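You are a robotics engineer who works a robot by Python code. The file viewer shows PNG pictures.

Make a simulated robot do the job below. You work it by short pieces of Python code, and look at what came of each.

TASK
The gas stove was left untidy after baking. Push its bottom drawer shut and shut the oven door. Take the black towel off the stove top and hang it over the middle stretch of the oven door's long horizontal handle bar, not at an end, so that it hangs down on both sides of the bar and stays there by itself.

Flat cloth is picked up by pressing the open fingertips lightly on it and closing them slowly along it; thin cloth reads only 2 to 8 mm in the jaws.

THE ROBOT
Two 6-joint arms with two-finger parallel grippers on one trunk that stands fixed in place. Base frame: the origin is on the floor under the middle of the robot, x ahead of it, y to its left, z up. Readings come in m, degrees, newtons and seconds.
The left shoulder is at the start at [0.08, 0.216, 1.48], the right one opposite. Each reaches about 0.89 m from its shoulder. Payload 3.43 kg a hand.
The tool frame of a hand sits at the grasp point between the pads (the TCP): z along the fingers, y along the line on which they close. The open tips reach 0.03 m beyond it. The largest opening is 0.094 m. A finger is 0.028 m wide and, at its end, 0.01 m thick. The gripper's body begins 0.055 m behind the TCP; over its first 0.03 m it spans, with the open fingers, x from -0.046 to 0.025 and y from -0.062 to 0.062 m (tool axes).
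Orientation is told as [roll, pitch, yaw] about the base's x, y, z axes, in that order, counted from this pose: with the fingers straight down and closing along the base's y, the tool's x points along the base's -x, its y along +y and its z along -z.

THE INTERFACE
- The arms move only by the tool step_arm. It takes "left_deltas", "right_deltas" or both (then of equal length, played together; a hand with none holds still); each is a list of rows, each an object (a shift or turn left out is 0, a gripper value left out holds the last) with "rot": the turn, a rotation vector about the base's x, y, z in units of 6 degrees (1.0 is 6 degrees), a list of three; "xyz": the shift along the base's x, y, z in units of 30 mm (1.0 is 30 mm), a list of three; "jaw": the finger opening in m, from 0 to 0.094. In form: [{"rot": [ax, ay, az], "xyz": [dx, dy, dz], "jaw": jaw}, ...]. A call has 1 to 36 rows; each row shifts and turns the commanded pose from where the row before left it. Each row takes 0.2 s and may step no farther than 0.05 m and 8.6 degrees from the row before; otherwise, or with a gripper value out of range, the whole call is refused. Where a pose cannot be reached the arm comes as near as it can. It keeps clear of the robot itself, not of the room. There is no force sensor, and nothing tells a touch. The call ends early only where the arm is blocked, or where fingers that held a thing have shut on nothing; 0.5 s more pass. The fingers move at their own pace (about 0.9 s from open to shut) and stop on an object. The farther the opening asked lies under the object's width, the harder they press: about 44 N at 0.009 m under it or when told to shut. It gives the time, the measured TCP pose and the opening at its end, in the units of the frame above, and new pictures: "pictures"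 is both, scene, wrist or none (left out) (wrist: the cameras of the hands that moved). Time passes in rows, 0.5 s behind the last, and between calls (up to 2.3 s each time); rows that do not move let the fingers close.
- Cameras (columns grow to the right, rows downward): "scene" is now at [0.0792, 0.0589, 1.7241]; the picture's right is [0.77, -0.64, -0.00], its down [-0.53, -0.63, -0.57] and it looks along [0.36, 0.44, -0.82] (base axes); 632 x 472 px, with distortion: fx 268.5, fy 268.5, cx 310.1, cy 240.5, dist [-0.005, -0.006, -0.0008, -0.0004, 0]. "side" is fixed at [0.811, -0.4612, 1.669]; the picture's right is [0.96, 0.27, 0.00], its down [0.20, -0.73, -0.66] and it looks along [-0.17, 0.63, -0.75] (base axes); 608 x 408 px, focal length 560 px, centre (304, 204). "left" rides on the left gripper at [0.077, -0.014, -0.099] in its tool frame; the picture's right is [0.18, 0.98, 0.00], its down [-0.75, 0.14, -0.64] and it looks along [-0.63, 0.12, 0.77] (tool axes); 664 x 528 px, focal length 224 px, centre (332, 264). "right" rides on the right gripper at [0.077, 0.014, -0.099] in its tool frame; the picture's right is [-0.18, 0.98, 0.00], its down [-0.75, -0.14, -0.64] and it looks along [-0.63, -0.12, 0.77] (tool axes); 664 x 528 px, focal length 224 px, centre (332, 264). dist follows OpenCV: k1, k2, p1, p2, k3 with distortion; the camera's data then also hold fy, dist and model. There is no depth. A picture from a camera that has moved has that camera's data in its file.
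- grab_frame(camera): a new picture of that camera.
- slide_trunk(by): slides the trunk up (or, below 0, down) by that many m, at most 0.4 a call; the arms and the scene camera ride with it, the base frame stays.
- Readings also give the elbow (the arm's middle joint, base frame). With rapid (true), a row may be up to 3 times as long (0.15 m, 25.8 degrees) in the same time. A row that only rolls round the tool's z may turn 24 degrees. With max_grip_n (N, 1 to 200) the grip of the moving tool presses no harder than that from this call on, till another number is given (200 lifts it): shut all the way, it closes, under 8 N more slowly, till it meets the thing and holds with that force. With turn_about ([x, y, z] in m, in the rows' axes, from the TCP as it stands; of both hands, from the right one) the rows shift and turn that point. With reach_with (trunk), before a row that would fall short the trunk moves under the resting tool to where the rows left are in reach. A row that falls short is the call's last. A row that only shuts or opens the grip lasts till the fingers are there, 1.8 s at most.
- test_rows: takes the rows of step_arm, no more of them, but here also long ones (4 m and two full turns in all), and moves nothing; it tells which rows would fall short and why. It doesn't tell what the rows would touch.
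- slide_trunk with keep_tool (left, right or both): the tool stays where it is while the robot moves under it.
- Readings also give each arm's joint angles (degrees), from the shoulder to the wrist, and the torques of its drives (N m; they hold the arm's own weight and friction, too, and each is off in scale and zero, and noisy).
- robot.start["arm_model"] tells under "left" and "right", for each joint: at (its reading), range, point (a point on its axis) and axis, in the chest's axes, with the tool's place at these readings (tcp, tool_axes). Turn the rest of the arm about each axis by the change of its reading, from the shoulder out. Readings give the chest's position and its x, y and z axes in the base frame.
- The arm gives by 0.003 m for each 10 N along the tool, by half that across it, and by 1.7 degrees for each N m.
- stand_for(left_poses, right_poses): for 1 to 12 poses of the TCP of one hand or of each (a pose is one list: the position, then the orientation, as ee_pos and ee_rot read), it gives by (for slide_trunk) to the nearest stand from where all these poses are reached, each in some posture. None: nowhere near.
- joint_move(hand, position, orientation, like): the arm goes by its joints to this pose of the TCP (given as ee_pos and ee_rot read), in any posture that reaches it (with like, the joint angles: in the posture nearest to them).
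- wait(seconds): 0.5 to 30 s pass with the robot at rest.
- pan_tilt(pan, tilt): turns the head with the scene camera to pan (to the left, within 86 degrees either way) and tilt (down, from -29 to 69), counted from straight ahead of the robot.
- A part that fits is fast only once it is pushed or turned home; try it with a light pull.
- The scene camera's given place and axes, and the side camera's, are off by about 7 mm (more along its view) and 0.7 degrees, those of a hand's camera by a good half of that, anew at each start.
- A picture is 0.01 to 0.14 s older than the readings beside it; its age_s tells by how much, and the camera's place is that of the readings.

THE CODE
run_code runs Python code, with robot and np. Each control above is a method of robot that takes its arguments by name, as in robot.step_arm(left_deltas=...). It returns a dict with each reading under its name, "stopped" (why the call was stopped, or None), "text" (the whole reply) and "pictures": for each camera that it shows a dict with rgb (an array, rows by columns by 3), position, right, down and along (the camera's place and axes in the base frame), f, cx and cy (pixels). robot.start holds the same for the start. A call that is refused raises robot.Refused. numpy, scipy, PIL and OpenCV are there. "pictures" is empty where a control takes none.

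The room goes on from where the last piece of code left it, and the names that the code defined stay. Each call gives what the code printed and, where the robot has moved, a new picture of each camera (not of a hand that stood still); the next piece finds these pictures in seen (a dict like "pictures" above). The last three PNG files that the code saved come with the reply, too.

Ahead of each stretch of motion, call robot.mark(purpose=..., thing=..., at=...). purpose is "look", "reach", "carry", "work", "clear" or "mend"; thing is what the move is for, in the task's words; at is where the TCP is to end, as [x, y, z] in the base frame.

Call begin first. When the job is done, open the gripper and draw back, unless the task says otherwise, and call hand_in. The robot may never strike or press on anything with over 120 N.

Request:
begin()

```text
The code runs in /workdir/runs/start0.
time_s: 0.0
left_ee_pos: [0.477, 0.4193, 1.0413]
left_ee_rot: [0.0, 0.0, 0.0]
left_opening: 0.0939
left_joint angles: [27.1, 17.4, 0.0, 97.7, 0.0, -115.1, -27.1]
left_joint torques: [0.33, 15.12, -0.06, 7.0, 0.03, 0.0, 0.21]
left_elbow: [0.207, 0.2796, 1.1443]
right_ee_pos: [0.5087, 0.0106, 1.041]
right_ee_rot: [0.0, 0.0, 0.0]
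right_opening: 0.094
right_joint angles: [-27.8, 23.2, 0.0, 89.0, 0.0, -112.1, 27.8]
right_joint torques: [0.38, 16.96, 1.24, 7.97, 0.19, -0.1, -0.05]
right_elbow: [0.2327, -0.1329, 1.1576]
trunk travel left (down, up): [-0.811, 0.029]
chest position: [-0.0002, 0.0015, 1.4802]
chest axes: [[1.0, 0.0, -0.0002], [0.0, 1.0, -0.0001], [0.0002, 0.0001, 1.0]]
head pan, tilt: [50.3, 55.4]
at 0 s; pictures: scene, right, left, side
```

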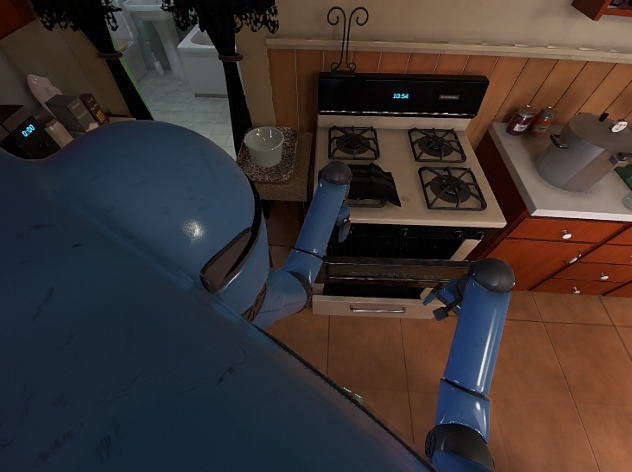

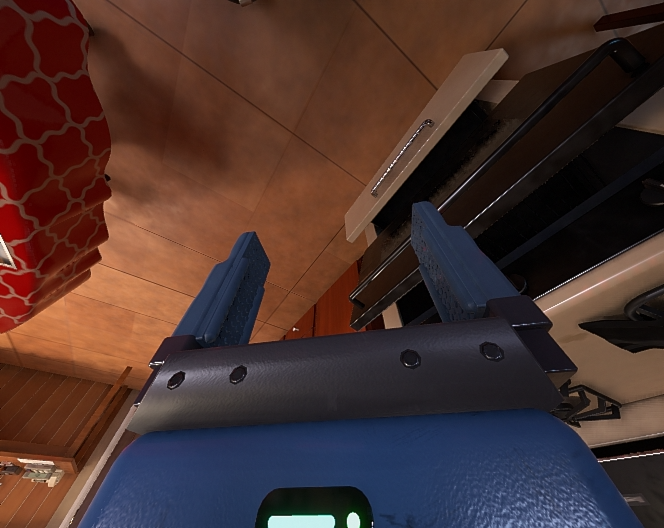

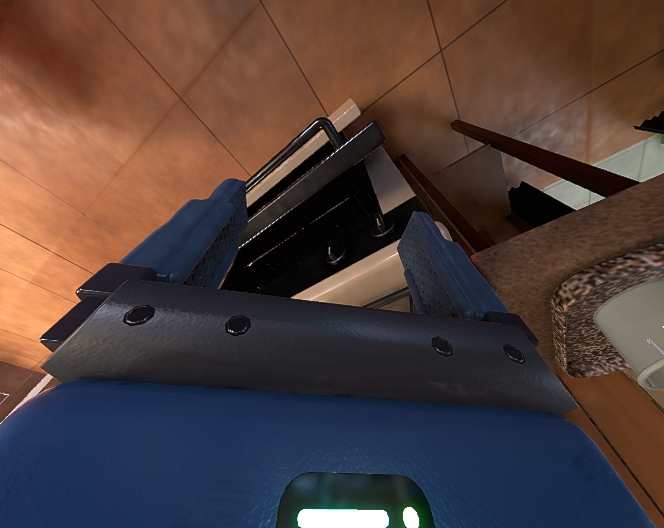

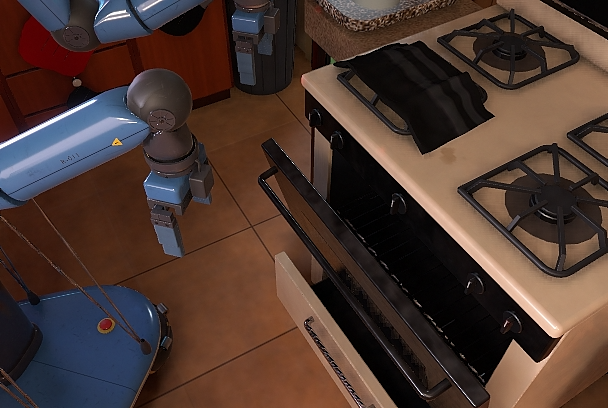

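```python
import numpy as np, cv2, json
from PIL import Image
S=robot.start
print(S.keys())
print(json.dumps(S['arm_model'],default=lambda o:np.array(o).tolist()))
P0=S['pictures']
for k,p in P0.items():
    print(k,{a:(b if a!='rgb' else b.shape) for a,b in p.items()})
def crop(p,box,sc,name,gamma=1.0,step=None):
    im=p['rgb'] if isinstance(p,dict) else p
    x0,y0,x1,y1=box
    c=im[y0:y1,x0:x1].astype(np.float32)/255
    c=(np.clip(c,0,1)**gamma*255).astype(np.uint8)
    c=cv2.resize(c,None,fx=sc,fy=sc,interpolation=cv2.INTER_CUBIC)
    c=np.ascontiguousarray(c)
    step=step or 20
    for x in range((x0//step+1)*step,x1,step):
        X=int((x-x0+0.5)*sc); cv2.line(c,(X,0),(X,8),(255,255,0),1); cv2.putText(c,str(x),(X-12,20),0,0.4,(255,255,0),1)
    for y in range((y0//step+1)*step,y1,step):
        Y=int((y-y0+0.5)*sc); cv2.line(c,(0,Y),(8,Y),(255,255,0),1); cv2.putText(c,str(y),(10,Y+4),0,0.4,(255,255,0),1)
    Image.fromarray(c).save(name)
crop(P0['scene'],(290,100,530,340),4.5,'a.png',0.6)
crop(P0['side'],(230,0,608,408),2.7,'b.png',0.6)
crop(P0['right'],(330,0,664,360),3,'c.png',0.6)
```

```text
dict_keys(['stopped', 'text', 'time_s', 'left_ee_pos', 'left_ee_rot', 'left_opening', 'left_joint angles', 'left_joint torques', 'left_elbow', 'right_ee_pos', 'right_ee_rot', 'right_opening', 'right_joint angles', 'right_joint torques', 'right_elbow', 'trunk travel left (down, up)', 'chest position', 'chest axes', 'head pan, tilt', 'pictures', 'arm_model'])
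{"left": {"at": [27.07, 17.44, 0.0, 97.7, 0.0, -115.15, -27.07], "range": [[-107.0, 107.0], [-66.0, 124.0], [0.0, 0.0], [2.0, 147.0], [-164.0, 164.0], [-115.0, 115.0], [-172.0, 172.0]], "point": [[0.0796, 0.2155, 0.1021], [0.0796, 0.2155, 0.0002], [0.1087, 0.2303, -0.1035], [0.2079, 0.281, -0.3344], [0.3038, 0.3301, -0.3247], [0.4779, 0.419, -0.2329], [0.4779, 0.419, -0.3029]], "axis": [[-0.0002, -0.0001, 1.0], [0.4551, -0.8905, 0.0], [0.0, 0.0, 0.0], [0.4551, -0.8905, 0.0], [-0.806, -0.4119, -0.4251], [0.4551, -0.8904, 0.0], [-0.0001, -0.0001, 1.0]], "slides": [false, false, false, false, false, false, false], "tcp": [0.4779, 0.419, -0.4379], "tool_axes": [[-1.0, 0.0, -0.0001], [0.0, 1.0, 0.0001], [0.0001, 0.0001, -1.0]]}, "right": {"at": [-27.77, 23.17, 0.0, 88.98, 0.0, -112.15, 27.77], "range": [[-107.0, 107.0], [-66.0, 124.0], [0.0, 0.0], [2.0, 147.0], [-164.0, 164.0], [-115.0, 115.0], [-172.0, 172.0]], "point": [[0.0796, -0.2158, 0.1021], [0.0796, -0.2158, 0.0002], [0.1175, -0.1958, -0.0997], [0.236, -0.1335, -0.3184], [0.3316, -0.0831, -0.3143], [0.5086, 0.0101, -0.2329], [0.5086, 0.0101, -0.3029]], "axis": [[0.0002, 0.0001, -1.0], [0.4659, -0.8848, 0.0], [0.0, 0.0, 0.0], [0.4659, -0.8848, 0.0], [0.8195, 0.4315, 0.3772], [0.4659, -0.8848, 0.0001], [0.0002, 0.0001, -1.0]], "slides": [false, false, false, false, false, false, false], "tcp": [0.5086, 0.0101, -0.4379], "tool_axes": [[-1.0, 0.0, -0.0002], [0.0, 1.0, 0.0001], [0.0002, 0.0001, -1.0]]}}
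scene {'position': array([0.0792, 0.0589, 1.7241]), 'right': array([ 7.690e-01, -6.392e-01, -1.000e-04]), 'down': array([-0.5263, -0.633 , -0.5677]), 'along': array([ 0.3628,  0.4367, -0.8232]), 'f': 268.5, 'cx': 310.1, 'cy': 240.5, 'fy': 268.5, 'dist': array([-0.005 , -0.006 , -0.0008, -0.0004,  0.    ]), 'model': 'radial', 'age_s': 0.03, 'rgb': (472, 632, 3)}
right {'position': array([0.4319, 0.0264, 1.1403]), 'right': array([1.828e-01, 9.831e-01, 5.000e-04]), 'down': array([ 0.7538, -0.1404,  0.6419]), 'along': array([ 0.6312, -0.117 , -0.7667]), 'f': 224.0, 'cx': 332.0, 'cy': 264.0, 'age_s': 0.035, 'rgb': (528, 664, 3)}
left {'position': array([0.4017, 0.4054, 1.1402]), 'right': array([-1.838e-01,  9.830e-01, -8.000e-04]), 'down': array([0.7537, 0.1414, 0.6418]), 'along': array([ 0.631 ,  0.1173, -0.7668]), 'f': 224.0, 'cx': 332.0, 'cy': 264.0, 'age_s': 0.044, 'rgb': (528, 664, 3)}
side {'position': array([ 0.811 , -0.4612,  1.669 ]), 'right': array([0.9642, 0.2652, 0.    ]), 'down': array([ 0.2   , -0.7272, -0.6566]), 'along': array([-0.1742,  0.6331, -0.7542]), 'f': 560.5, 'cx': 304.0, 'cy': 204.0, 'age_s': 0.024, 'rgb': (408, 608, 3)}
at 0 s; pictures: a.png, b.png, c.png
```

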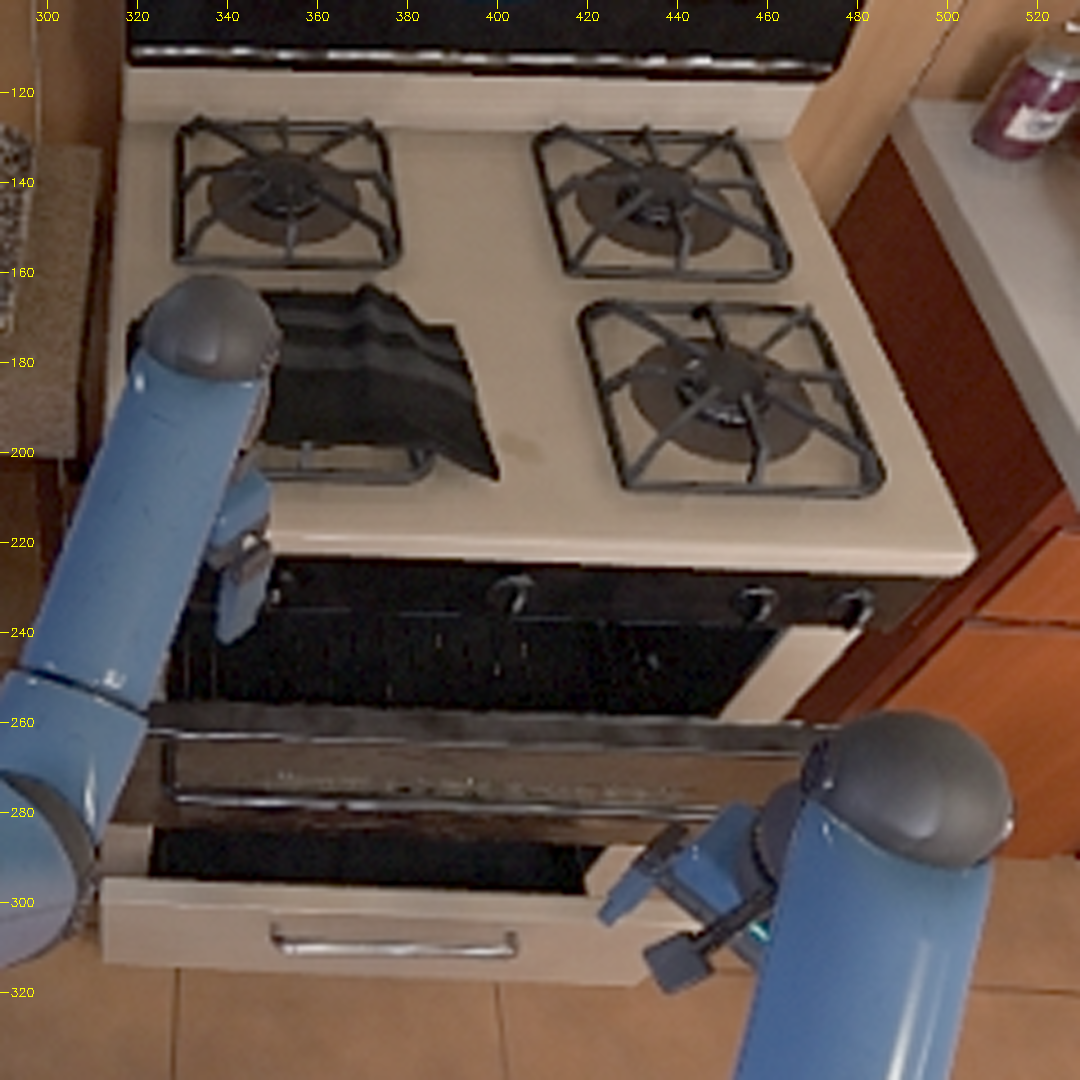

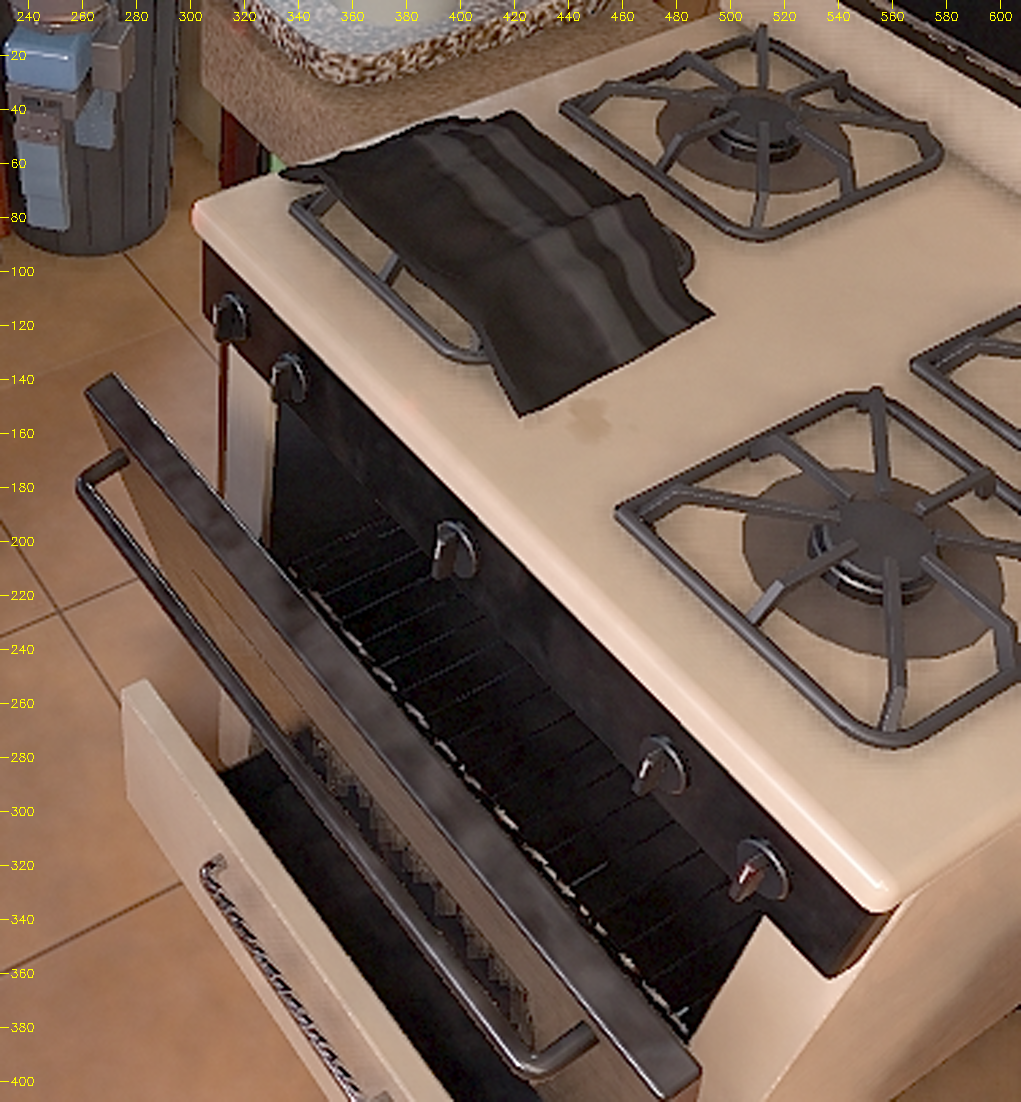

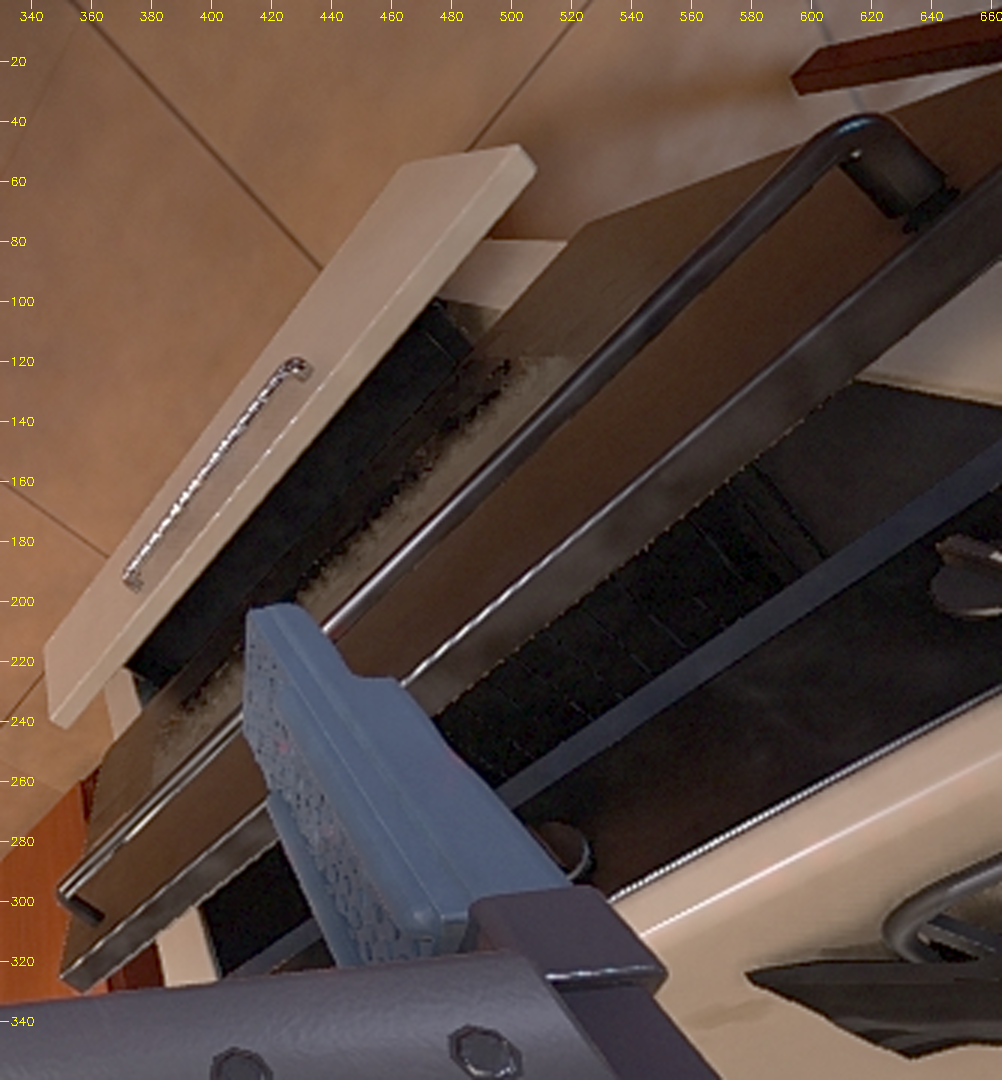

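```python
def ray(p,u,v):
    fy=p.get('fy',p['f'])
    if 'dist' in p and p['dist'] is not None:
        K=np.array([[p['f'],0,p['cx']],[0,fy,p['cy']],[0,0,1]])
        x,y=cv2.undistortPoints(np.array([[[u,v]]],float),K,np.array(p['dist'],float))[0,0]
    else:
        x,y=(u-p['cx'])/p['f'],(v-p['cy'])/fy
    d=x*np.array(p['right'])+y*np.array(p['down'])+np.array(p['along'])
    return np.array(p['position'],float),d/np.linalg.norm(d)
def proj(p,X):
    X=np.atleast_2d(X)-np.array(p['position'])
    c=np.stack([X@p['right'],X@p['down'],X@p['along']],1)
    x=c[:,0]/c[:,2];y=c[:,1]/c[:,2]
    if 'dist' in p and p['dist'] is not None:
        k1,k2,p1,p2,k3=p['dist'];r2=x*x+y*y;g=1+k1*r2+k2*r2*r2+k3*r2**3
        x,y=x*g+2*p1*x*y+p2*(r2+2*x*x),y*g+p1*(r2+2*y*y)+2*p2*x*y
    return np.stack([p['cx']+p['f']*x,p['cy']+p.get('fy',p['f'])*y],1)
def tri(*obs):
    A=np.zeros((3,3));b=np.zeros(3);rs=[]
    for p,u,v in obs:
        o,d=ray(p,u,v);M=np.eye(3)-np.outer(d,d);A+=M;b+=M@o;rs.append((o,M))
    X=np.linalg.solve(A,b)
    return X,[round(float(np.linalg.norm(M@(X-o))),4) for o,M in rs]
def onz(p,u,v,z):
    o,d=ray(p,u,v);return o+d*(z-o[2])/d[2]
np.set_printoptions(precision=4,suppress=True,linewidth=160)
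sc,sd,R_,L_=P0['scene'],P0['side'],P0['right'],P0['left']
pts={
'drawer top front left':[(sc,312,296.5),(sd,275,256),(R_,502,48),(L_,351,98)],
'drawer bot front left':[(sc,312.3,313.3),(sd,277.3,295),(R_,464,54)],
'drawer bot front right':[(sc,431,318.5),(R_,344.5,215.5)],
'drawer handle left':[(sc,351.3,309),(sd,306,323),(R_,427,121.5)],
'drawer handle right':[(sc,403,310.5),(R_,372.5,192)],
'door handle left':[(sc,327.5,276.5),(sd,260,179.5),(R_,618,43),(L_,323,121)],
'door handle right':[(sd,427,395),(R_,350.5,298)],
'door top front right':[(sd,475.5,406),(R_,350,325)],
'door top front left':[(sd,261.5,144.5),(L_,376,121)],
'door top back left':[(sd,272,137.5),(L_,385,140)],
'top front right':[(sc,506,222.5),(sd,559,329)],
'towel FR':[(sc,400.5,206.3),(sd,422.3,154),(R_,578.5,324)],
'towel BR':[(sc,390.3,172),(sd,494,116),(R_,634,352)],
'knob mid':[(sc,404,232),(sd,396,204),(R_,655,190)],
'burner FR':[(sc,451,183),(sd,557,196)],
'burner BL':[(sc,353,140.5),(sd,510,42)],
}
G={}
for k,o in pts.items():
    G[k],e=tri(*o);print(k,G[k],e)
crop(P0['left'],(200,70,500,330),3.5,'a.png',0.6)
```

```text
drawer top front left [0.4571 0.4849 0.3012] [0.0279, 0.0178, 0.0041, 0.0224]
drawer bot front left [0.4603 0.4978 0.046 ] [0.0096, 0.011, 0.0043]
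drawer bot front right [0.8018 0.0067 0.4403] [0.0048, 0.0048]
drawer handle left [0.6092 0.3257 0.2254] [0.0087, 0.0123, 0.0038]
drawer handle right [0.8334 0.1308 0.2251] [0.0062, 0.0062]
door handle left [0.4646 0.4044 0.7106] [0.0041, 0.0112, 0.0111, 0.0065]
door handle right [ 0.9186 -0.0167  0.706 ] [0.0078, 0.0078]
door top front right [ 0.9949 -0.0307  0.7432] [0.0079, 0.0079]
door top front left [0.4424 0.4825 0.7321] [0.0014, 0.0014]
door top back left [0.4633 0.5026 0.7423] [0.0015, 0.0015]
top front right [1.086  0.0621 0.8909] [0.0117, 0.0117]
towel FR [0.8258 0.3801 0.9075] [0.0066, 0.011, 0.0058]
towel BR [0.9567 0.5433 0.903 ] [0.0072, 0.0122, 0.007]
knob mid [0.718  0.3277 0.8639] [0.05, 0.0901, 0.1286]
burner FR [1.0785 0.3224 0.917 ] [0.0102, 0.0102]
burner BL [0.9779 0.8098 0.912 ] [0.0051, 0.0051]
at 0 s; pictures: a.png
```

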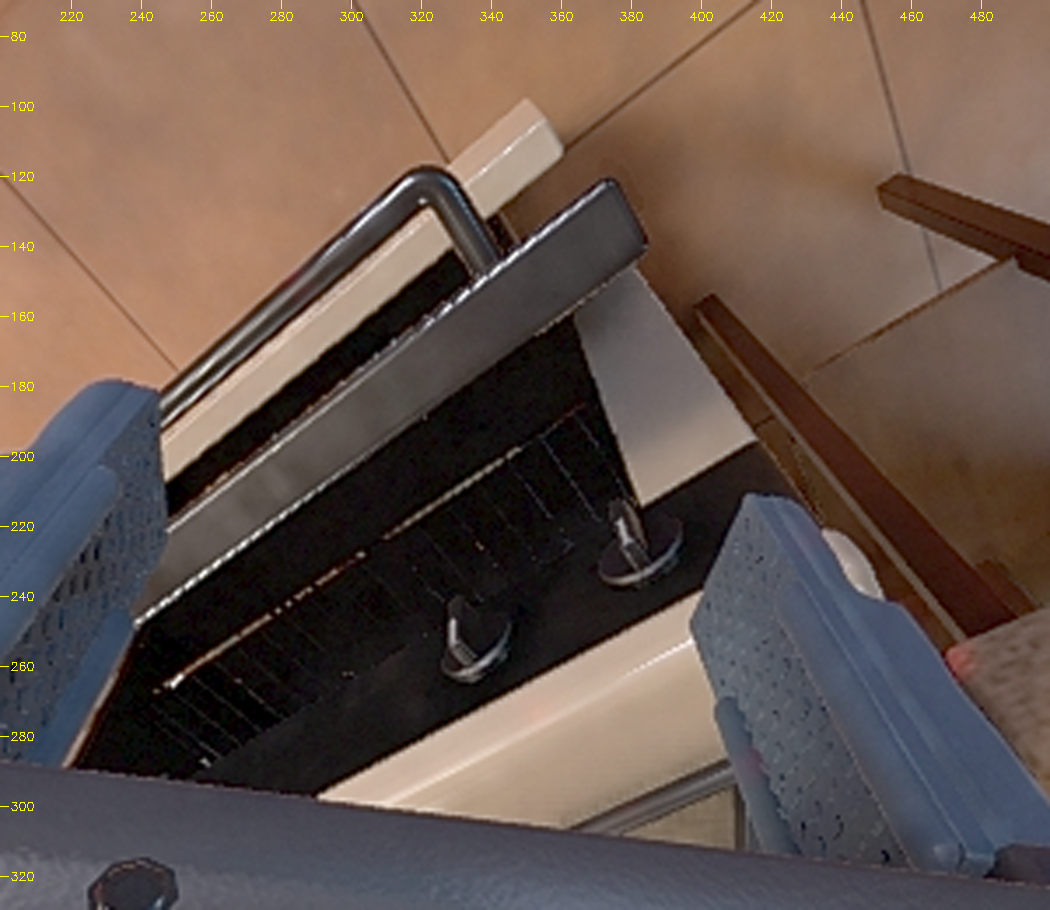

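```python
crop(P0['side'],(130,0,330,280),4,'a.png',0.7,10)
crop(P0['scene'],(300,190,470,330),6.5,'b.png',0.7,10)
crop(P0['side'],(0,150,330,408),3.2,'c.png',0.6,20)
```

```text
at 0 s; pictures: a.png, b.png, c.png
```

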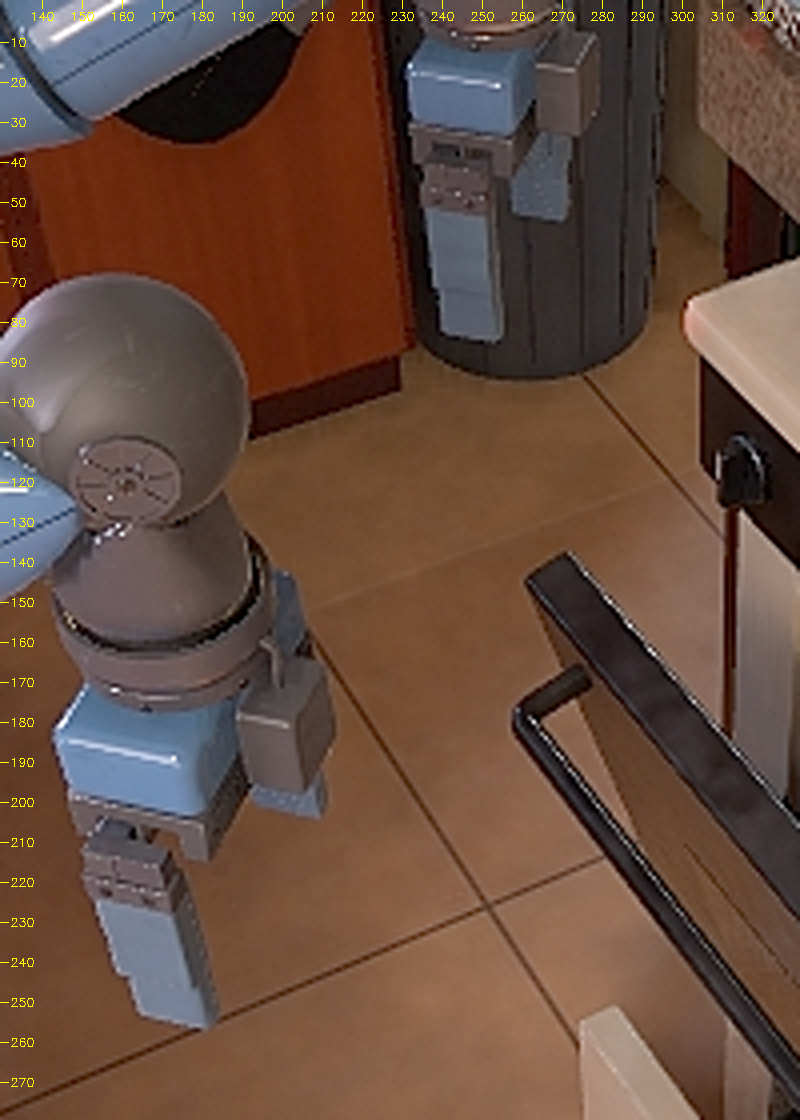

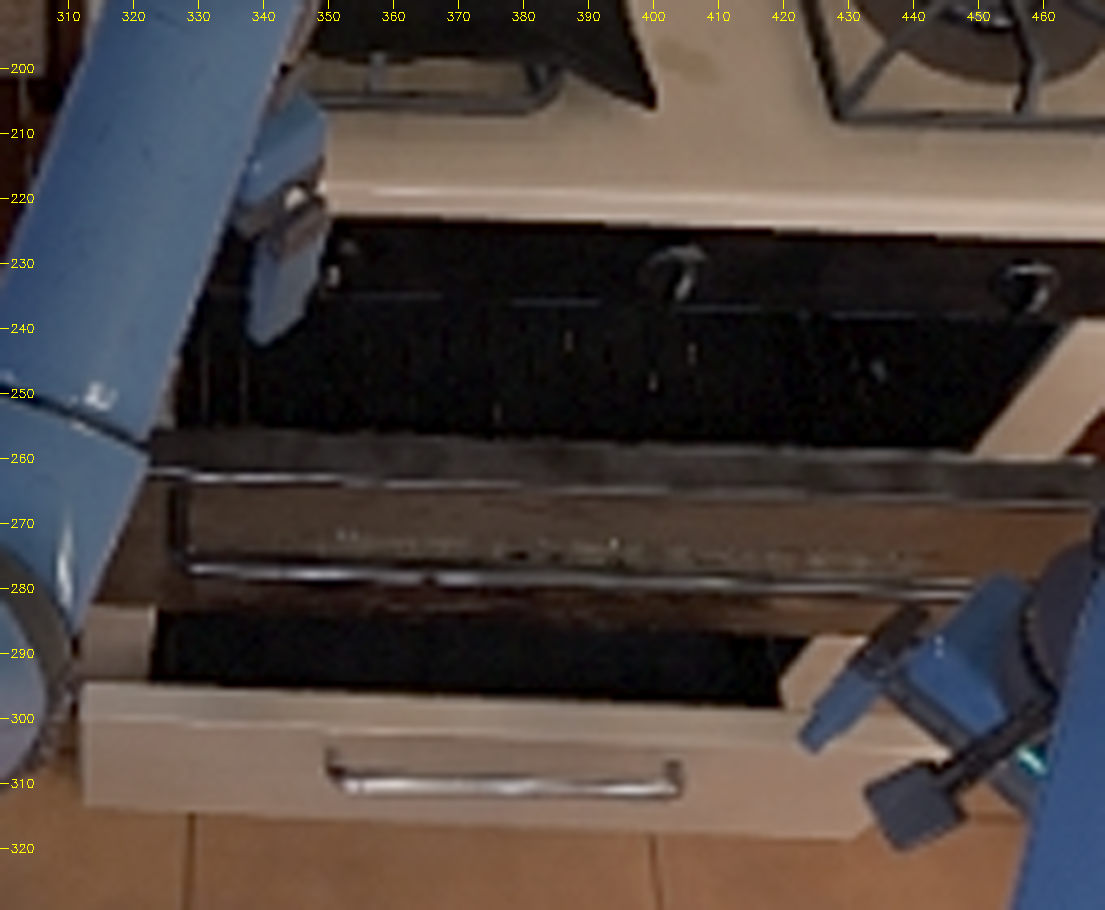

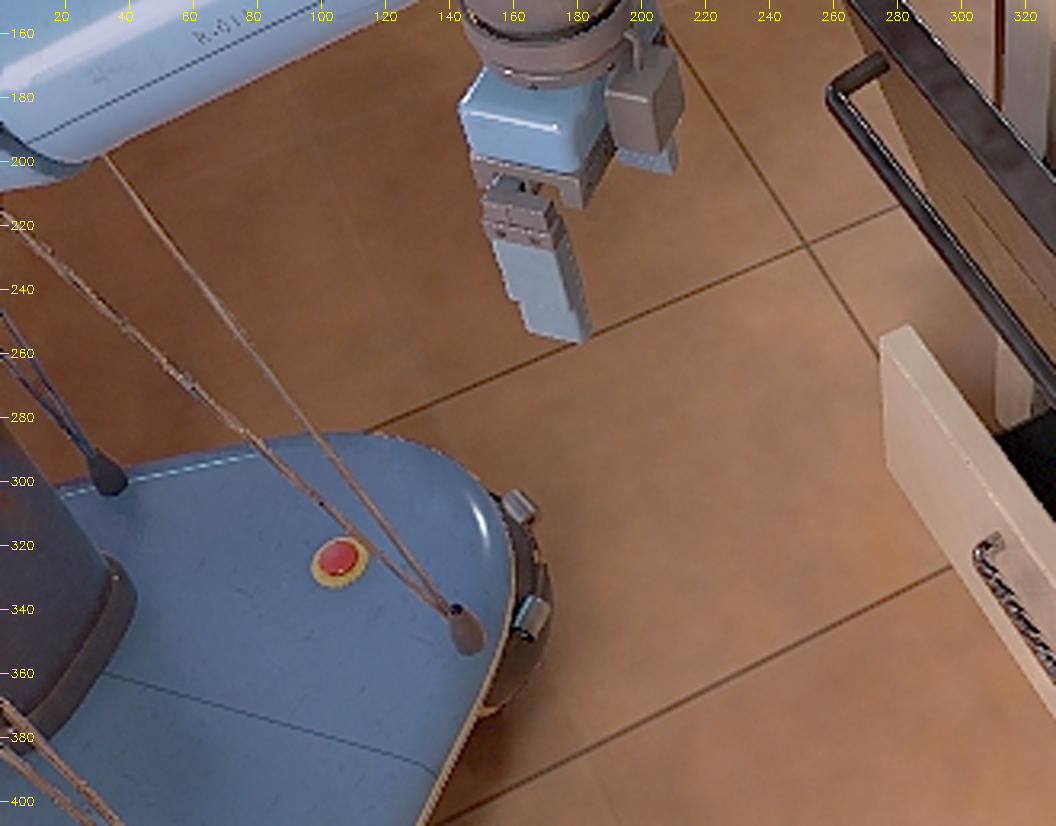

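```python
from scipy.optimize import least_squares
from scipy.spatial.transform import Rotation as Ro
X=onz(sd,251.5,226,0);print(X,[ (k,proj(p,X)) for k,p in P0.items()])
for X in ([0.5087,0.0106-0.057,1.011],[0.5087,0.0106+0.047,1.011],[0.477,0.4193-0.057,1.011],[0.477,0.4193+0.047,1.011]):
    print([ (k,proj(p,np.array(X))) for k,p in P0.items()])
crop(P0['right'],(130,0,460,300),3.2,'a.png',0.7,20)
crop(P0['left'],(330,0,664,300),3.2,'b.png',0.7,20)
crop(P0['scene'],(300,260,632,472),3.2,'c.png',0.7,20)
```

```text
[0.2618 0.7793 0.    ] [('scene', array([[262.411 , 304.0759]])), ('right', array([[565.7988, -54.7375]])), ('left', array([[438.3918,  52.2849]])), ('side', array([[251.4615, 225.9871]]))]
[('scene', array([[462.5846, 334.5457]])), ('right', array([[249.3669, 242.6446]])), ('left', array([[-582.3729,  133.5354]])), ('side', array([[178.6628, 252.3054]]))]
[('scene', array([[429.5797, 305.2538]])), ('right', array([[401.4703, 218.1197]])), ('left', array([[-311.6485,  172.3747]])), ('side', array([[205.6883, 200.3659]]))]
[('scene', array([[344.9177, 241.5569]])), ('right', array([[1190.4517,   20.0596]])), ('left', array([[243.2034, 212.9397]])), ('side', array([[249.9975,  82.2898]]))]
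[('scene', array([[323.5561, 222.0656]])), ('right', array([[1628.4731,  -61.8892]])), ('left', array([[399.2137, 238.4193]])), ('side', array([[266.653 ,  52.1787]]))]
at 0 s; pictures: a.png, b.png, c.png
```

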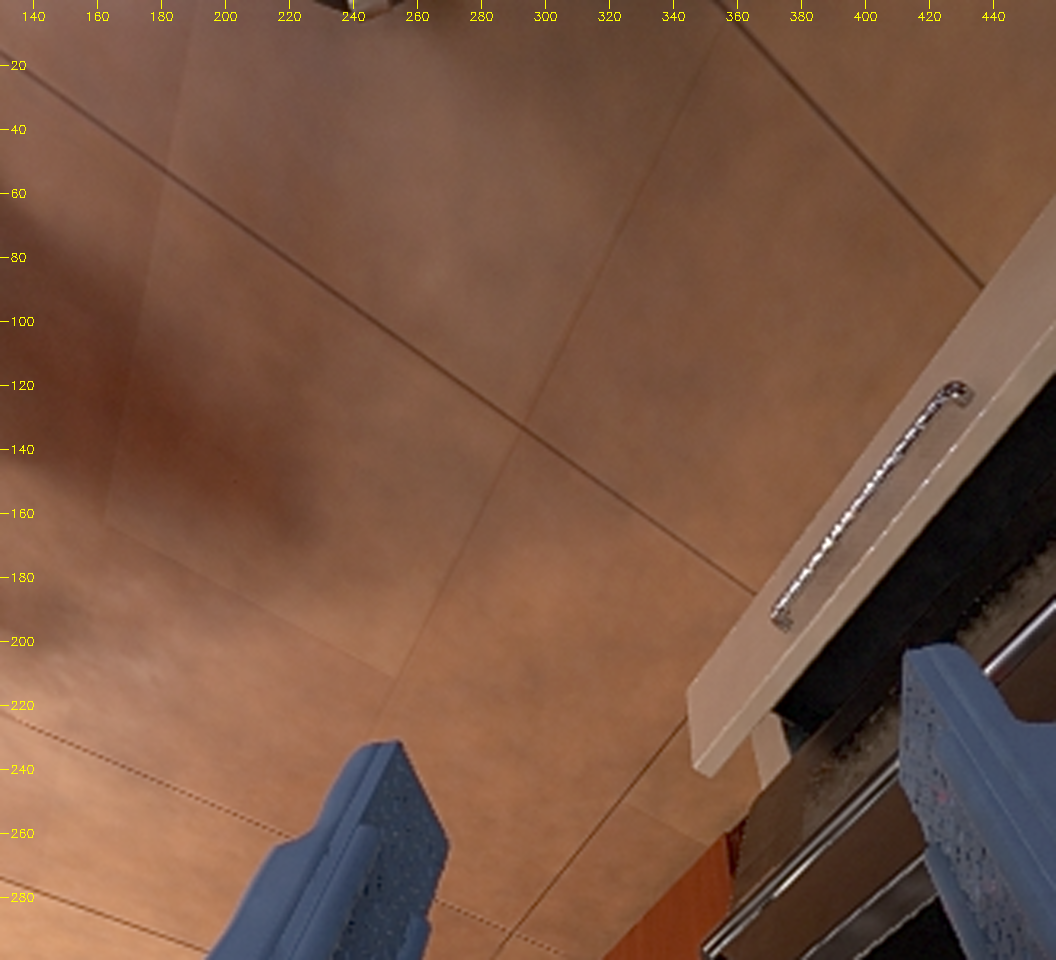

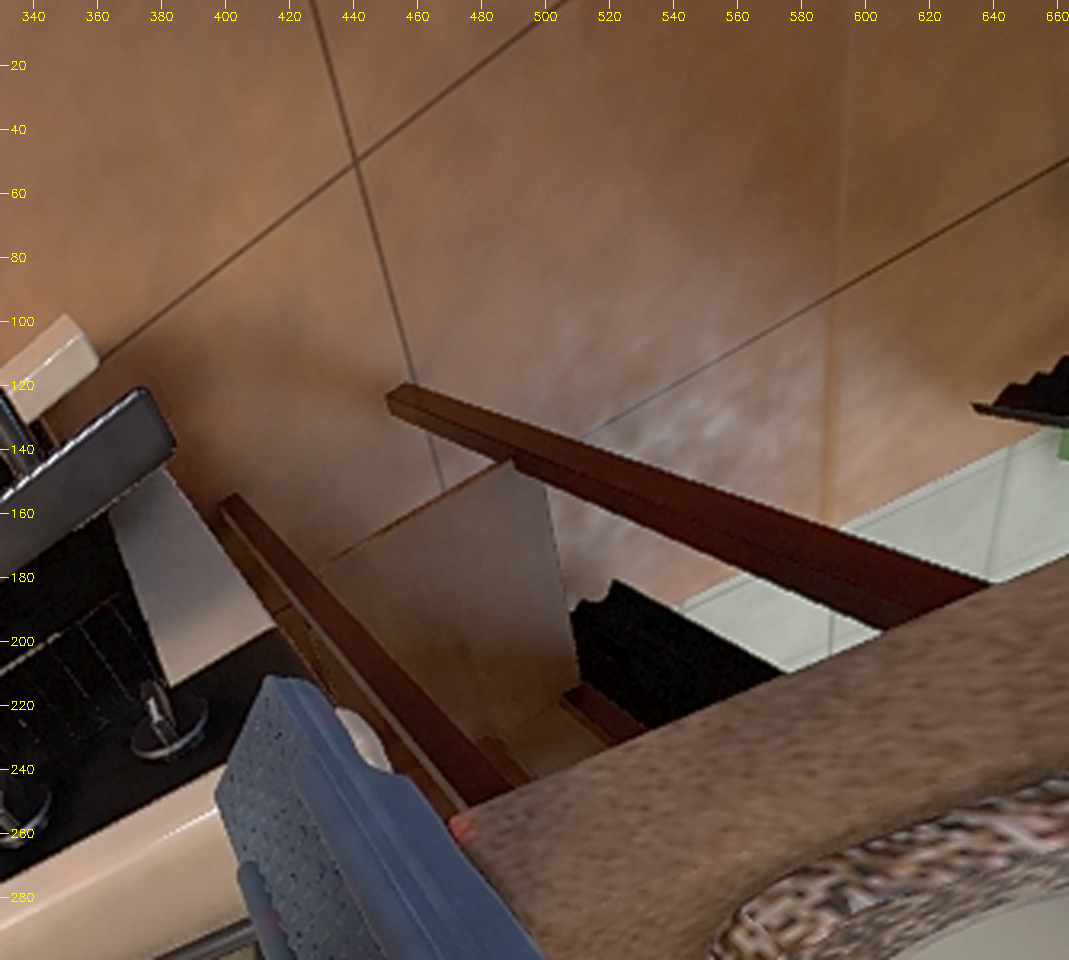

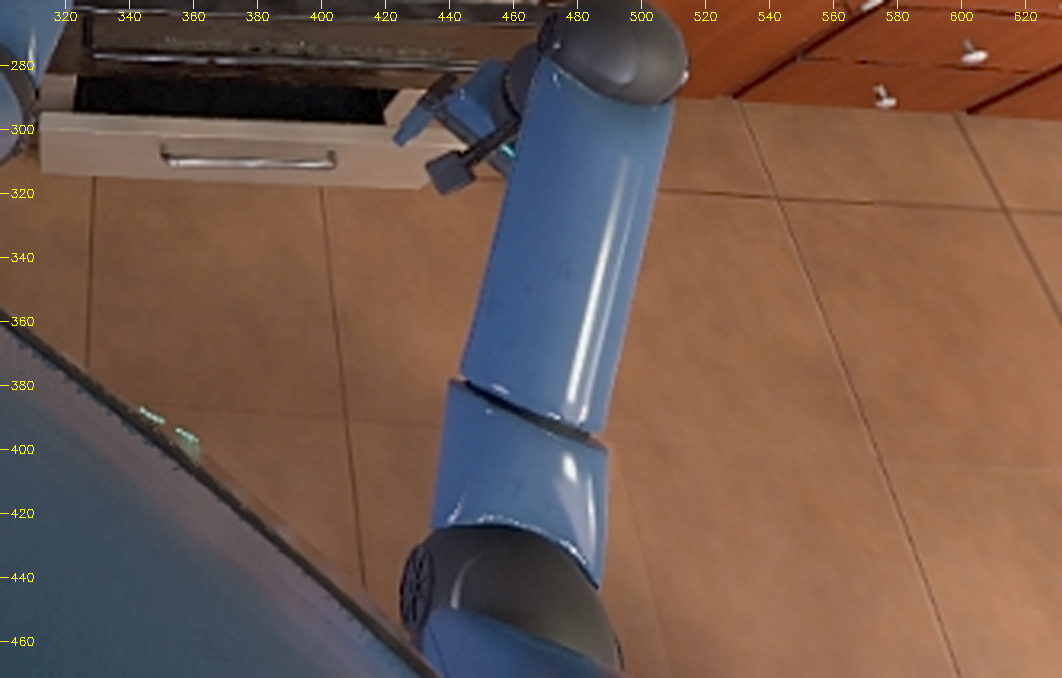

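```python
CAMS=['scene','side','left','right']
def corr(p,c):
    # c: rotvec(3, camera axes), shift(3, camera axes)
    R=np.stack([p['right'],p['down'],p['along']],1).astype(float)
    U,_,Vt=np.linalg.svd(R);R=U@Vt
    q=dict(p);R2=R@Ro.from_rotvec(c[:3]).as_matrix()
    q['right'],q['down'],q['along']=R2.T;q['position']=np.array(p['position'])+R@c[3:6]
    return q
def tag(P):
    for k,p in P.items(): p['name']=k
    return P
tag(P0)
pts={
'drTFL':[(sc,312,299),(sd,275,255.5),(R_,502.5,47.5),(L_,355,103.5)],
'drTBL':[(sc,312,294.5),(sd,283.5,251),(R_,508.5,56),(L_,361,112.5)],
'drBFL':[(sc,312.3,313.3),(sd,277.3,295),(R_,464,54),(L_,350,97.5)],
'drBFR':[(sc,431,318.5),(R_,344.5,215.5)],
'drHL':[(sc,351.3,309.3),(sd,306,323),(R_,427,121)],
'drHR':[(sc,403,311),(R_,372.5,192)],
'hL':[(sc,327.5,276.5),(sd,260.3,179),(R_,617,44),(L_,322.5,122)],
'hR':[(sd,427,394.5),(R_,351,298)],
'dTFR':[(sd,475.5,406.5),(R_,349.5,325)],
'dTBR':[(sd,489,397),(R_,356.5,331)],
'dTFL':[(sd,261,144.5),(L_,374.5,120)],
'dTBL':[(sd,272,137.3),(L_,385,140.5)],
'topFR':[(sc,506,222.5),(sd,559,329)],
'twFR':[(sc,400.5,206.3),(sd,422.3,154),(R_,578.3,323.7)],
'twBR':[(sc,390.3,172),(sd,494,116),(R_,634,352)],
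'bFR':[(sc,451,183),(sd,556,197)],
'bBL':[(sc,353,140.5),(sd,510,42)],
'ovTL':[(sd,331,150.5),(L_,383,214)],
'ovTR':[(sc,465,238.7),(sd,512,338.5)],
'f1':[(sd,251.5,226),(L_,440.7,50)],
'f2':[(sc,408,391.5),(R_,292.3,133.5)],
'f3':[(sc,543,322),(R_,289,291.5)],
}
known=[(sd,173,255,[0.5087,0.0106-0.057,1.011]),(sd,201,202.5,[0.5087,0.0106+0.047,1.011]),(sd,247,84,[0.477,0.4193-0.057,1.011]),(sd,264.5,54,[0.477,0.4193+0.047,1.011]),
(sc,342,240.5,[0.477,0.4193-0.052,1.011]),(sc,425.5,303,[0.5087,0.0106+0.052,1.011])]
def BA(pts,known,cons,verbose=True):
    names=list(pts)
    x0=np.concatenate([np.zeros(24),[np.radians(-43)]]+[tri(*pts[n])[0] for n in names])
    def unpack(x):
        return {c:x[6*i:6*i+6] for i,c in enumerate(CAMS)},x[24],{n:x[25+3*i:28+3*i] for i,n in enumerate(names)}
    def res(x,det=False):
        C,th,Pt=unpack(x);r=[];D={}
        cache={}
        def cc(p):
            if id(p) not in cache: cache[id(p)]=corr(p,C[p['name']])
            return cache[id(p)]
        for c in CAMS:
            s=1 if c in('scene','side') else 0.6
            r+=list(C[c][:3]/np.radians(0.5*s))+list(C[c][3:]/(np.array([0.005,0.005,0.008])*s))
        for n in names:
            for p,u,v in pts[n]:
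                e=proj(cc(p),Pt[n])[0]-[u,v];r+=list(e/0.8);D.setdefault(n,[]).append(np.round(e,1).tolist())
        for p,u,v,X in known:
            e=proj(cc(p),np.array(X))[0]-[u,v];r+=list(e/1.5);D.setdefault('known',[]).append(np.round(e,1).tolist())
        Rm=np.array([[np.cos(th),np.sin(th),0],[-np.sin(th),np.cos(th),0],[0,0,1]])
        Q={n:Rm@Pt[n] for n in names}
        r+=[c/0.002 for c in cons(Q)]
        return (D,Q) if det else np.array(r)
    s=least_squares(res,x0,loss='soft_l1',x_scale=0.01)
    C,th,Pt=unpack(s.x);D,Q=res(s.x,True)
    if verbose:
        print('theta',np.degrees(th))
        for c in CAMS: print(c,np.degrees(C[c][:3]),C[c][3:])
        for n in names: print(n,Pt[n],Q[n],D[n])
        print(D['known'])
    return C,th,Pt,Q
def cons(Q):
    r=[Q['f1'][2],Q['f2'][2],Q['f3'][2]]
    for a,b in [('drBFL','drBFR'),('drHL','drHR'),('hL','hR'),('dTFL','dTFR'),('dTBL','dTBR'),('ovTL','ovTR')]:
        r+=list((Q[a]-Q[b])[1:])
    r+=list((Q['drTFL']-Q['drBFL'])[:2])+list((Q['drTFL']-Q['drTBL'])[[0,2]])
    r+=[(Q['dTFL']-Q['dTBL'])[0],(Q['dTFR']-Q['dTBR'])[0]]
    return r
C,th,Pt,Q=BA(pts,known,cons)
```

```text
theta -43.00125083311151
scene [-0.3422  0.2485  0.5656] [ 0.003  -0.0023  0.0005]
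side [ 0.1485  0.0036 -0.3531] [ 0.0066 -0.0027  0.0018]
left [-0.1634  0.1649  0.1119] [0.0007 0.004  0.0119]
right [-0.2025 -0.0185 -0.0696] [-0.0037 -0.0026  0.0077]
drTFL [0.4635 0.4939 0.2766] [0.0021 0.6773 0.2766] [[0.1, 0.9], [-0.2, -0.2], [-0.1, 0.5], [0.3, -0.3]]
drTBL [0.4842 0.5168 0.2763] [0.0016 0.7082 0.2763] [[0.3, 0.3], [-0.1, 0.0], [0.4, 0.0], [-0.4, 0.2]]
drBFL [0.4637 0.4932 0.049 ] [0.0027 0.6769 0.049 ] [[-0.2, 0.2], [-0.2, 0.4], [0.7, 0.1], [0.3, 0.2]]
drBFR [ 1.012 -0.018  0.049] [0.7524 0.677  0.049 ] [[-0.3, 0.1], [-0.1, 0.2]]
drHL [0.6111 0.3196 0.2329] [0.229  0.6505 0.2329] [[0.1, -0.3], [-0.1, 0.1], [0.2, -0.0]]
drHR [0.8268 0.1189 0.233 ] [0.5236 0.6508 0.233 ] [[0.2, 0.1], [-0.1, -0.2]]
hL [0.4716 0.405  0.709 ] [0.0687 0.6179 0.709 ] [[0.2, -1.5], [-0.0, -1.1], [-1.1, -0.7], [0.2, 0.3]]
hR [ 0.9214 -0.0143  0.7082] [0.6836 0.6179 0.7082] [[-0.0, -0.3], [-0.4, 0.3]]
dTFR [ 0.9982 -0.0302  0.7439] [0.7506 0.6587 0.7439] [[-0.1, 0.2], [-0.1, 0.2]]
dTBR [ 1.0173 -0.011   0.7531] [0.7515 0.6858 0.7531] [[0.2, -0.3], [0.4, -0.1]]
dTFL [0.4501 0.4801 0.7439] [0.0017 0.658  0.7439] [[-0.1, 0.1], [0.0, 0.2]]
dTBL [0.471  0.5017 0.7535] [0.0023 0.6881 0.7535] [[-0.2, 0.1], [-0.1, -0.2]]
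topFR [1.0819 0.0553 0.8995] [0.7536 0.7783 0.8995] [[0.0, 0.3], [0.1, -0.1]]
twFR [0.8279 0.375  0.907 ] [0.3497 0.8389 0.907 ] [[0.0, -0.0], [-0.0, 0.4], [0.2, 0.1]]
twBR [0.9575 0.536  0.9045] [0.3347 1.045  0.9045] [[0.1, -0.2], [-0.1, -0.1], [-0.1, -0.1]]
bFR [1.0727 0.3102 0.9262] [0.573  0.9584 0.9262] [[0.0, 0.6], [0.1, -0.2]]
bBL [0.9748 0.7908 0.9273] [0.1736 1.2432 0.9273] [[-0.0, -1.3], [-0.2, 0.3]]
ovTL [0.6084 0.5527 0.7127] [0.068  0.8191 0.7127] [[0.2, -3.9], [-0.3, 0.1]]
ovTR [1.0603 0.1325 0.7147] [0.6851 0.82   0.7147] [[-1.6, 1.3], [0.1, 0.3]]
f1 [0.2674 0.7897 0.0001] [-0.343   0.7599  0.0001] [[0.3, 0.1], [0.0, -0.2]]
f2 [ 0.5958 -0.1873 -0.0001] [ 0.5635  0.2694 -0.0001] [[0.3, -0.2], [0.0, -0.2]]
f3 [ 1.5756 -0.5114  0.    ] [1.5011 0.7006 0.    ] [[0.1, 0.0], [0.1, -0.1]]
[[0.5, -0.1], [0.3, 0.4], [0.2, 0.7], [-0.2, 0.6], [-0.2, -1.1], [0.7, -1.1]]
at 0 s; pictures: none, as the robot has not moved
```

```python
Rs=np.array([[np.cos(th),-np.sin(th),0],[np.sin(th),np.cos(th),0],[0,0,1]])  # stove->base
def B(q): return Rs@np.array(q,float)
def St(x): return Rs.T@np.array(x,float)
def cam(p): return corr(p,C[p['name']])
def onplane(p,u,v,ax,val):
    o,d=ray(cam(p),u,v);o=St(o);d=St(d);return o+d*(val-o[ax])/d[ax]
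def tris(*obs):
    X,e=tri(*[(cam(p),u,v) for p,u,v in obs]);return St(X),e
print('knob1',tris((sd,315,117),(L_,383,224)),'tip',tris((sd,310,119),(L_,376,216)))
print('knob2',tris((sd,337,139),(L_,336,253)),'tip',tris((sd,332,141),(L_,329,245)))
print('knob3',tris((sd,399,203),(sc,404,231)))
print('knob4',tris((sd,476,283),(sc,458,233),(R_,516,284)))
print('knob5',tris((sd,512,321),(sc,479,234)))
print('panel BR',onplane(sd,537.5,362,0,0.752),'panel BL',onplane(sd,305,115,0,0.002))
print('body edge R',onplane(sd,513,400,0,0.752),'body edge L',onplane(sd,313,150,0,0.002),onplane(sd,311,270,0,0.002),onplane(L_,416,195,0,0.002),onplane(L_,385,150,0,0.002),onplane(R_,500,80,0,0.002))
print('door bottom L',onplane(R_,525,73,0,0.002))
print('base front',onz(sd,160,330,0.3),onz(sd,172,335,0.2),onz(sd,120,285,0.3))
print('towel FL',onplane(sd,333,64,2,0.907),'BL',onplane(sd,420,41,2,0.93),onplane(sd,395,43,2,0.92),onplane(sc,318,172,2,0.91),onplane(sc,317.5,180,2,0.91))
AM=S['arm_model']
R0=np.diag([-1.,1,-1])
def rpy2R(r): return Ro.from_euler('xyz',r,degrees=True).as_matrix()@R0
def R2rpy(R): return Ro.from_matrix(R@R0.T).as_euler('xyz',degrees=True)
def fk(h,q,cz):
    m=AM[h];R=np.eye(3);t=np.zeros(3);P=[]
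    for i in range(7):
        a=np.array(m['axis'][i]);p=np.array(m['point'][i]);P.append(R@p+t)
        if np.linalg.norm(a)<0.5: continue
        Ri=Ro.from_rotvec(a/np.linalg.norm(a)*np.radians(q[i]-m['at'][i])).as_matrix()
        t=t+R@(p-Ri@p);R=R@Ri
    off=np.array([0,0,cz])
    return R@np.array(m['tcp'])+t+off,R@np.array(m['tool_axes']).T,np.array(P)+off
def ik(h,pos,Rt,cz,q0):
    m=AM[h];idx=[0,1,3,4,5,6];lo=np.array(m['range'])[idx,0];hi=np.array(m['range'])[idx,1]
    def full(x):
        q=np.zeros(7);q[idx]=x;return q
    def r(x):
        p,R,_=fk(h,full(x),cz);return np.concatenate([(p-pos)*5,Ro.from_matrix(R@Rt.T).as_rotvec()])
    s=least_squares(r,np.clip(np.array(q0,float)[idx],lo+1e-3,hi-1e-3),bounds=(lo,hi))
    return full(s.x),np.linalg.norm(s.fun)
def tool(az,tilt,roll=0):
    # fingers tilted from straight down by tilt toward azimuth az (deg from +w toward +u); camera on the under/robot side at roll 0
    a=np.radians(az);t=np.radians(tilt);hdir=np.array([np.sin(a),np.cos(a),0])
    z=np.sin(t)*hdir-np.cos(t)*np.array([0,0,1]);x=-np.cos(t)*hdir-np.sin(t)*np.array([0,0,1]);y=np.cross(z,x)
    return Rs@np.stack([x,y,z],1)@Ro.from_euler('z',roll,degrees=True).as_matrix()
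q0=S['left_joint angles']
for cz in (0.85,0.8,0.75,0.7):
  for u in (0.17,0.28):
    for w in (0.48,0.6,0.77):
        q,e=ik('left',B([u,w,0.245]),tool(15,60),cz,q0);print(cz,u,w,q.round(0),round(e,3),St(fk('left',q,cz)[2][3]))
```

```text
knob1 (array([0.0638, 0.7712, 0.8251]), [0.0005, 0.0005]) tip (array([0.0659, 0.7542, 0.8262]), [0.0026, 0.0026])
knob2 (array([0.1552, 0.7717, 0.8276]), [0.0002, 0.0002]) tip (array([0.1558, 0.7551, 0.8272]), [0.0034, 0.0034])
knob3 (array([0.3768, 0.7741, 0.8275]), [0.0005, 0.0005])
knob4 (array([0.5169, 0.7869, 0.8163]), [0.0737, 0.0801, 0.1426])
knob5 (array([0.6865, 0.7757, 0.8241]), [0.0001, 0.0001])
panel BR [0.752  0.7922 0.7681] panel BL [0.002  0.7825 0.7825]
body edge R [0.752  0.8059 0.5854] body edge L [0.002  0.808  0.6531] [0.002  0.8106 0.0971] [0.002  0.7686 0.8042] [0.002  0.7551 0.581 ] [0.002  0.8077 0.1321]
door bottom L [0.002  0.7751 0.2902]
base front [0.2388 0.1483 0.3   ] [0.2372 0.1873 0.2   ] [0.0664 0.2498 0.3   ]
towel FL [0.0073 0.8544 0.907 ] BL [0.063  1.0616 0.93  ] [0.0276 1.0166 0.92  ] [0.0111 1.0229 0.91  ] [0.0105 0.9721 0.91  ]
0.85 0.17 0.48 [-19. -14.   0.  84. -67. -47.  90.] 0.0 [-0.1367  0.1901  0.4897]
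0.85 0.17 0.6 [  3.  -3.   0.  74. -62. -29.  75.] 0.0 [-0.0778  0.223   0.4862]
0.85 0.17 0.77 [ 18.  24.   0.  37. -83. -12.  89.] 0.0 [-0.0009  0.3713  0.5347]
0.85 0.28 0.48 [-26.   2.   0.  68. -67. -53.  93.] 0.0 [-0.0405  0.2264  0.4894]
0.85 0.28 0.6 [ -9.  12.   0.  56. -69. -38.  88.] 0.0 [0.0019 0.2727 0.5026]
0.85 0.28 0.77 [   8.   40.    0.   12. -102.  -19.  116.] 0.128 [0.0746 0.4133 0.5944]
0.8 0.17 0.48 [-19. -17.   0.  96. -60. -51.  79.] 0.0 [-0.1538  0.1824  0.443 ]
0.8 0.17 0.6 [  3.  -6.   0.  87. -49. -34.  59.] 0.0 [-0.0913  0.2093  0.4359]
0.8 0.17 0.77 [ 18.  17.   0.  57. -38. -20.  43.] 0.0 [-0.0192  0.3382  0.4657]
0.8 0.28 0.48 [-26.  -1.   0.  81. -60. -58.  82.] 0.0 [-0.06    0.2205  0.4371]
0.8 0.28 0.6 [ -9.   8.   0.  71. -57. -43.  73.] 0.0 [-0.0186  0.259   0.4458]
0.8 0.28 0.77 [  7.  35.   0.  29. -75. -22.  87.] 0.0 [0.0628 0.3933 0.523 ]
0.75 0.17 0.48 [-19. -19.   0. 107. -54. -55.  70.] 0.0 [-0.1638  0.1778  0.3954]
0.75 0.17 0.6 [  3.  -8.   0.  98. -41. -41.  49.] 0.0 [-0.0984  0.2021  0.3862]
0.75 0.17 0.77 [ 18.  15.   0.  71. -25. -29.  30.] 0.0 [-0.0272  0.3236  0.409 ]
0.75 0.28 0.48 [-26.  -3.   0.  92. -56. -63.  73.] 0.0 [-0.07    0.2175  0.3864]
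0.75 0.28 0.6 [ -9.   6.   0.  83. -50. -48.  62.] 0.0 [-0.0287  0.2522  0.3931]
0.75 0.28 0.77 [  7.  27.   0.  52. -47. -30.  56.] 0.0 [0.0389 0.3648 0.4452]
0.7 0.17 0.48 [-19. -20.   0. 116. -50. -61.  61.] 0.0 [-0.1671  0.1763  0.3462]
0.7 0.17 0.6 [  3.  -8.   0. 107. -35. -48.  41.] 0.0 [-0.0999  0.2005  0.3363]
0.7 0.17 0.77 [ 18.  14.   0.  81. -20. -37.  23.] 0.0 [-0.03    0.3185  0.3568]
0.7 0.28 0.48 [-26.  -3.   0. 102. -53. -68.  65.] 0.0 [-0.0721  0.2169  0.3363]
0.7 0.28 0.6 [ -9.   5.   0.  92. -44. -54.  53.] 0.0 [-0.0314  0.2504  0.3425]
0.7 0.28 0.77 [  7.  25.   0.  65. -36. -38.  43.] 0.0 [0.0307 0.3549 0.3872]
at 0 s; pictures: none, as the robot has not moved
```

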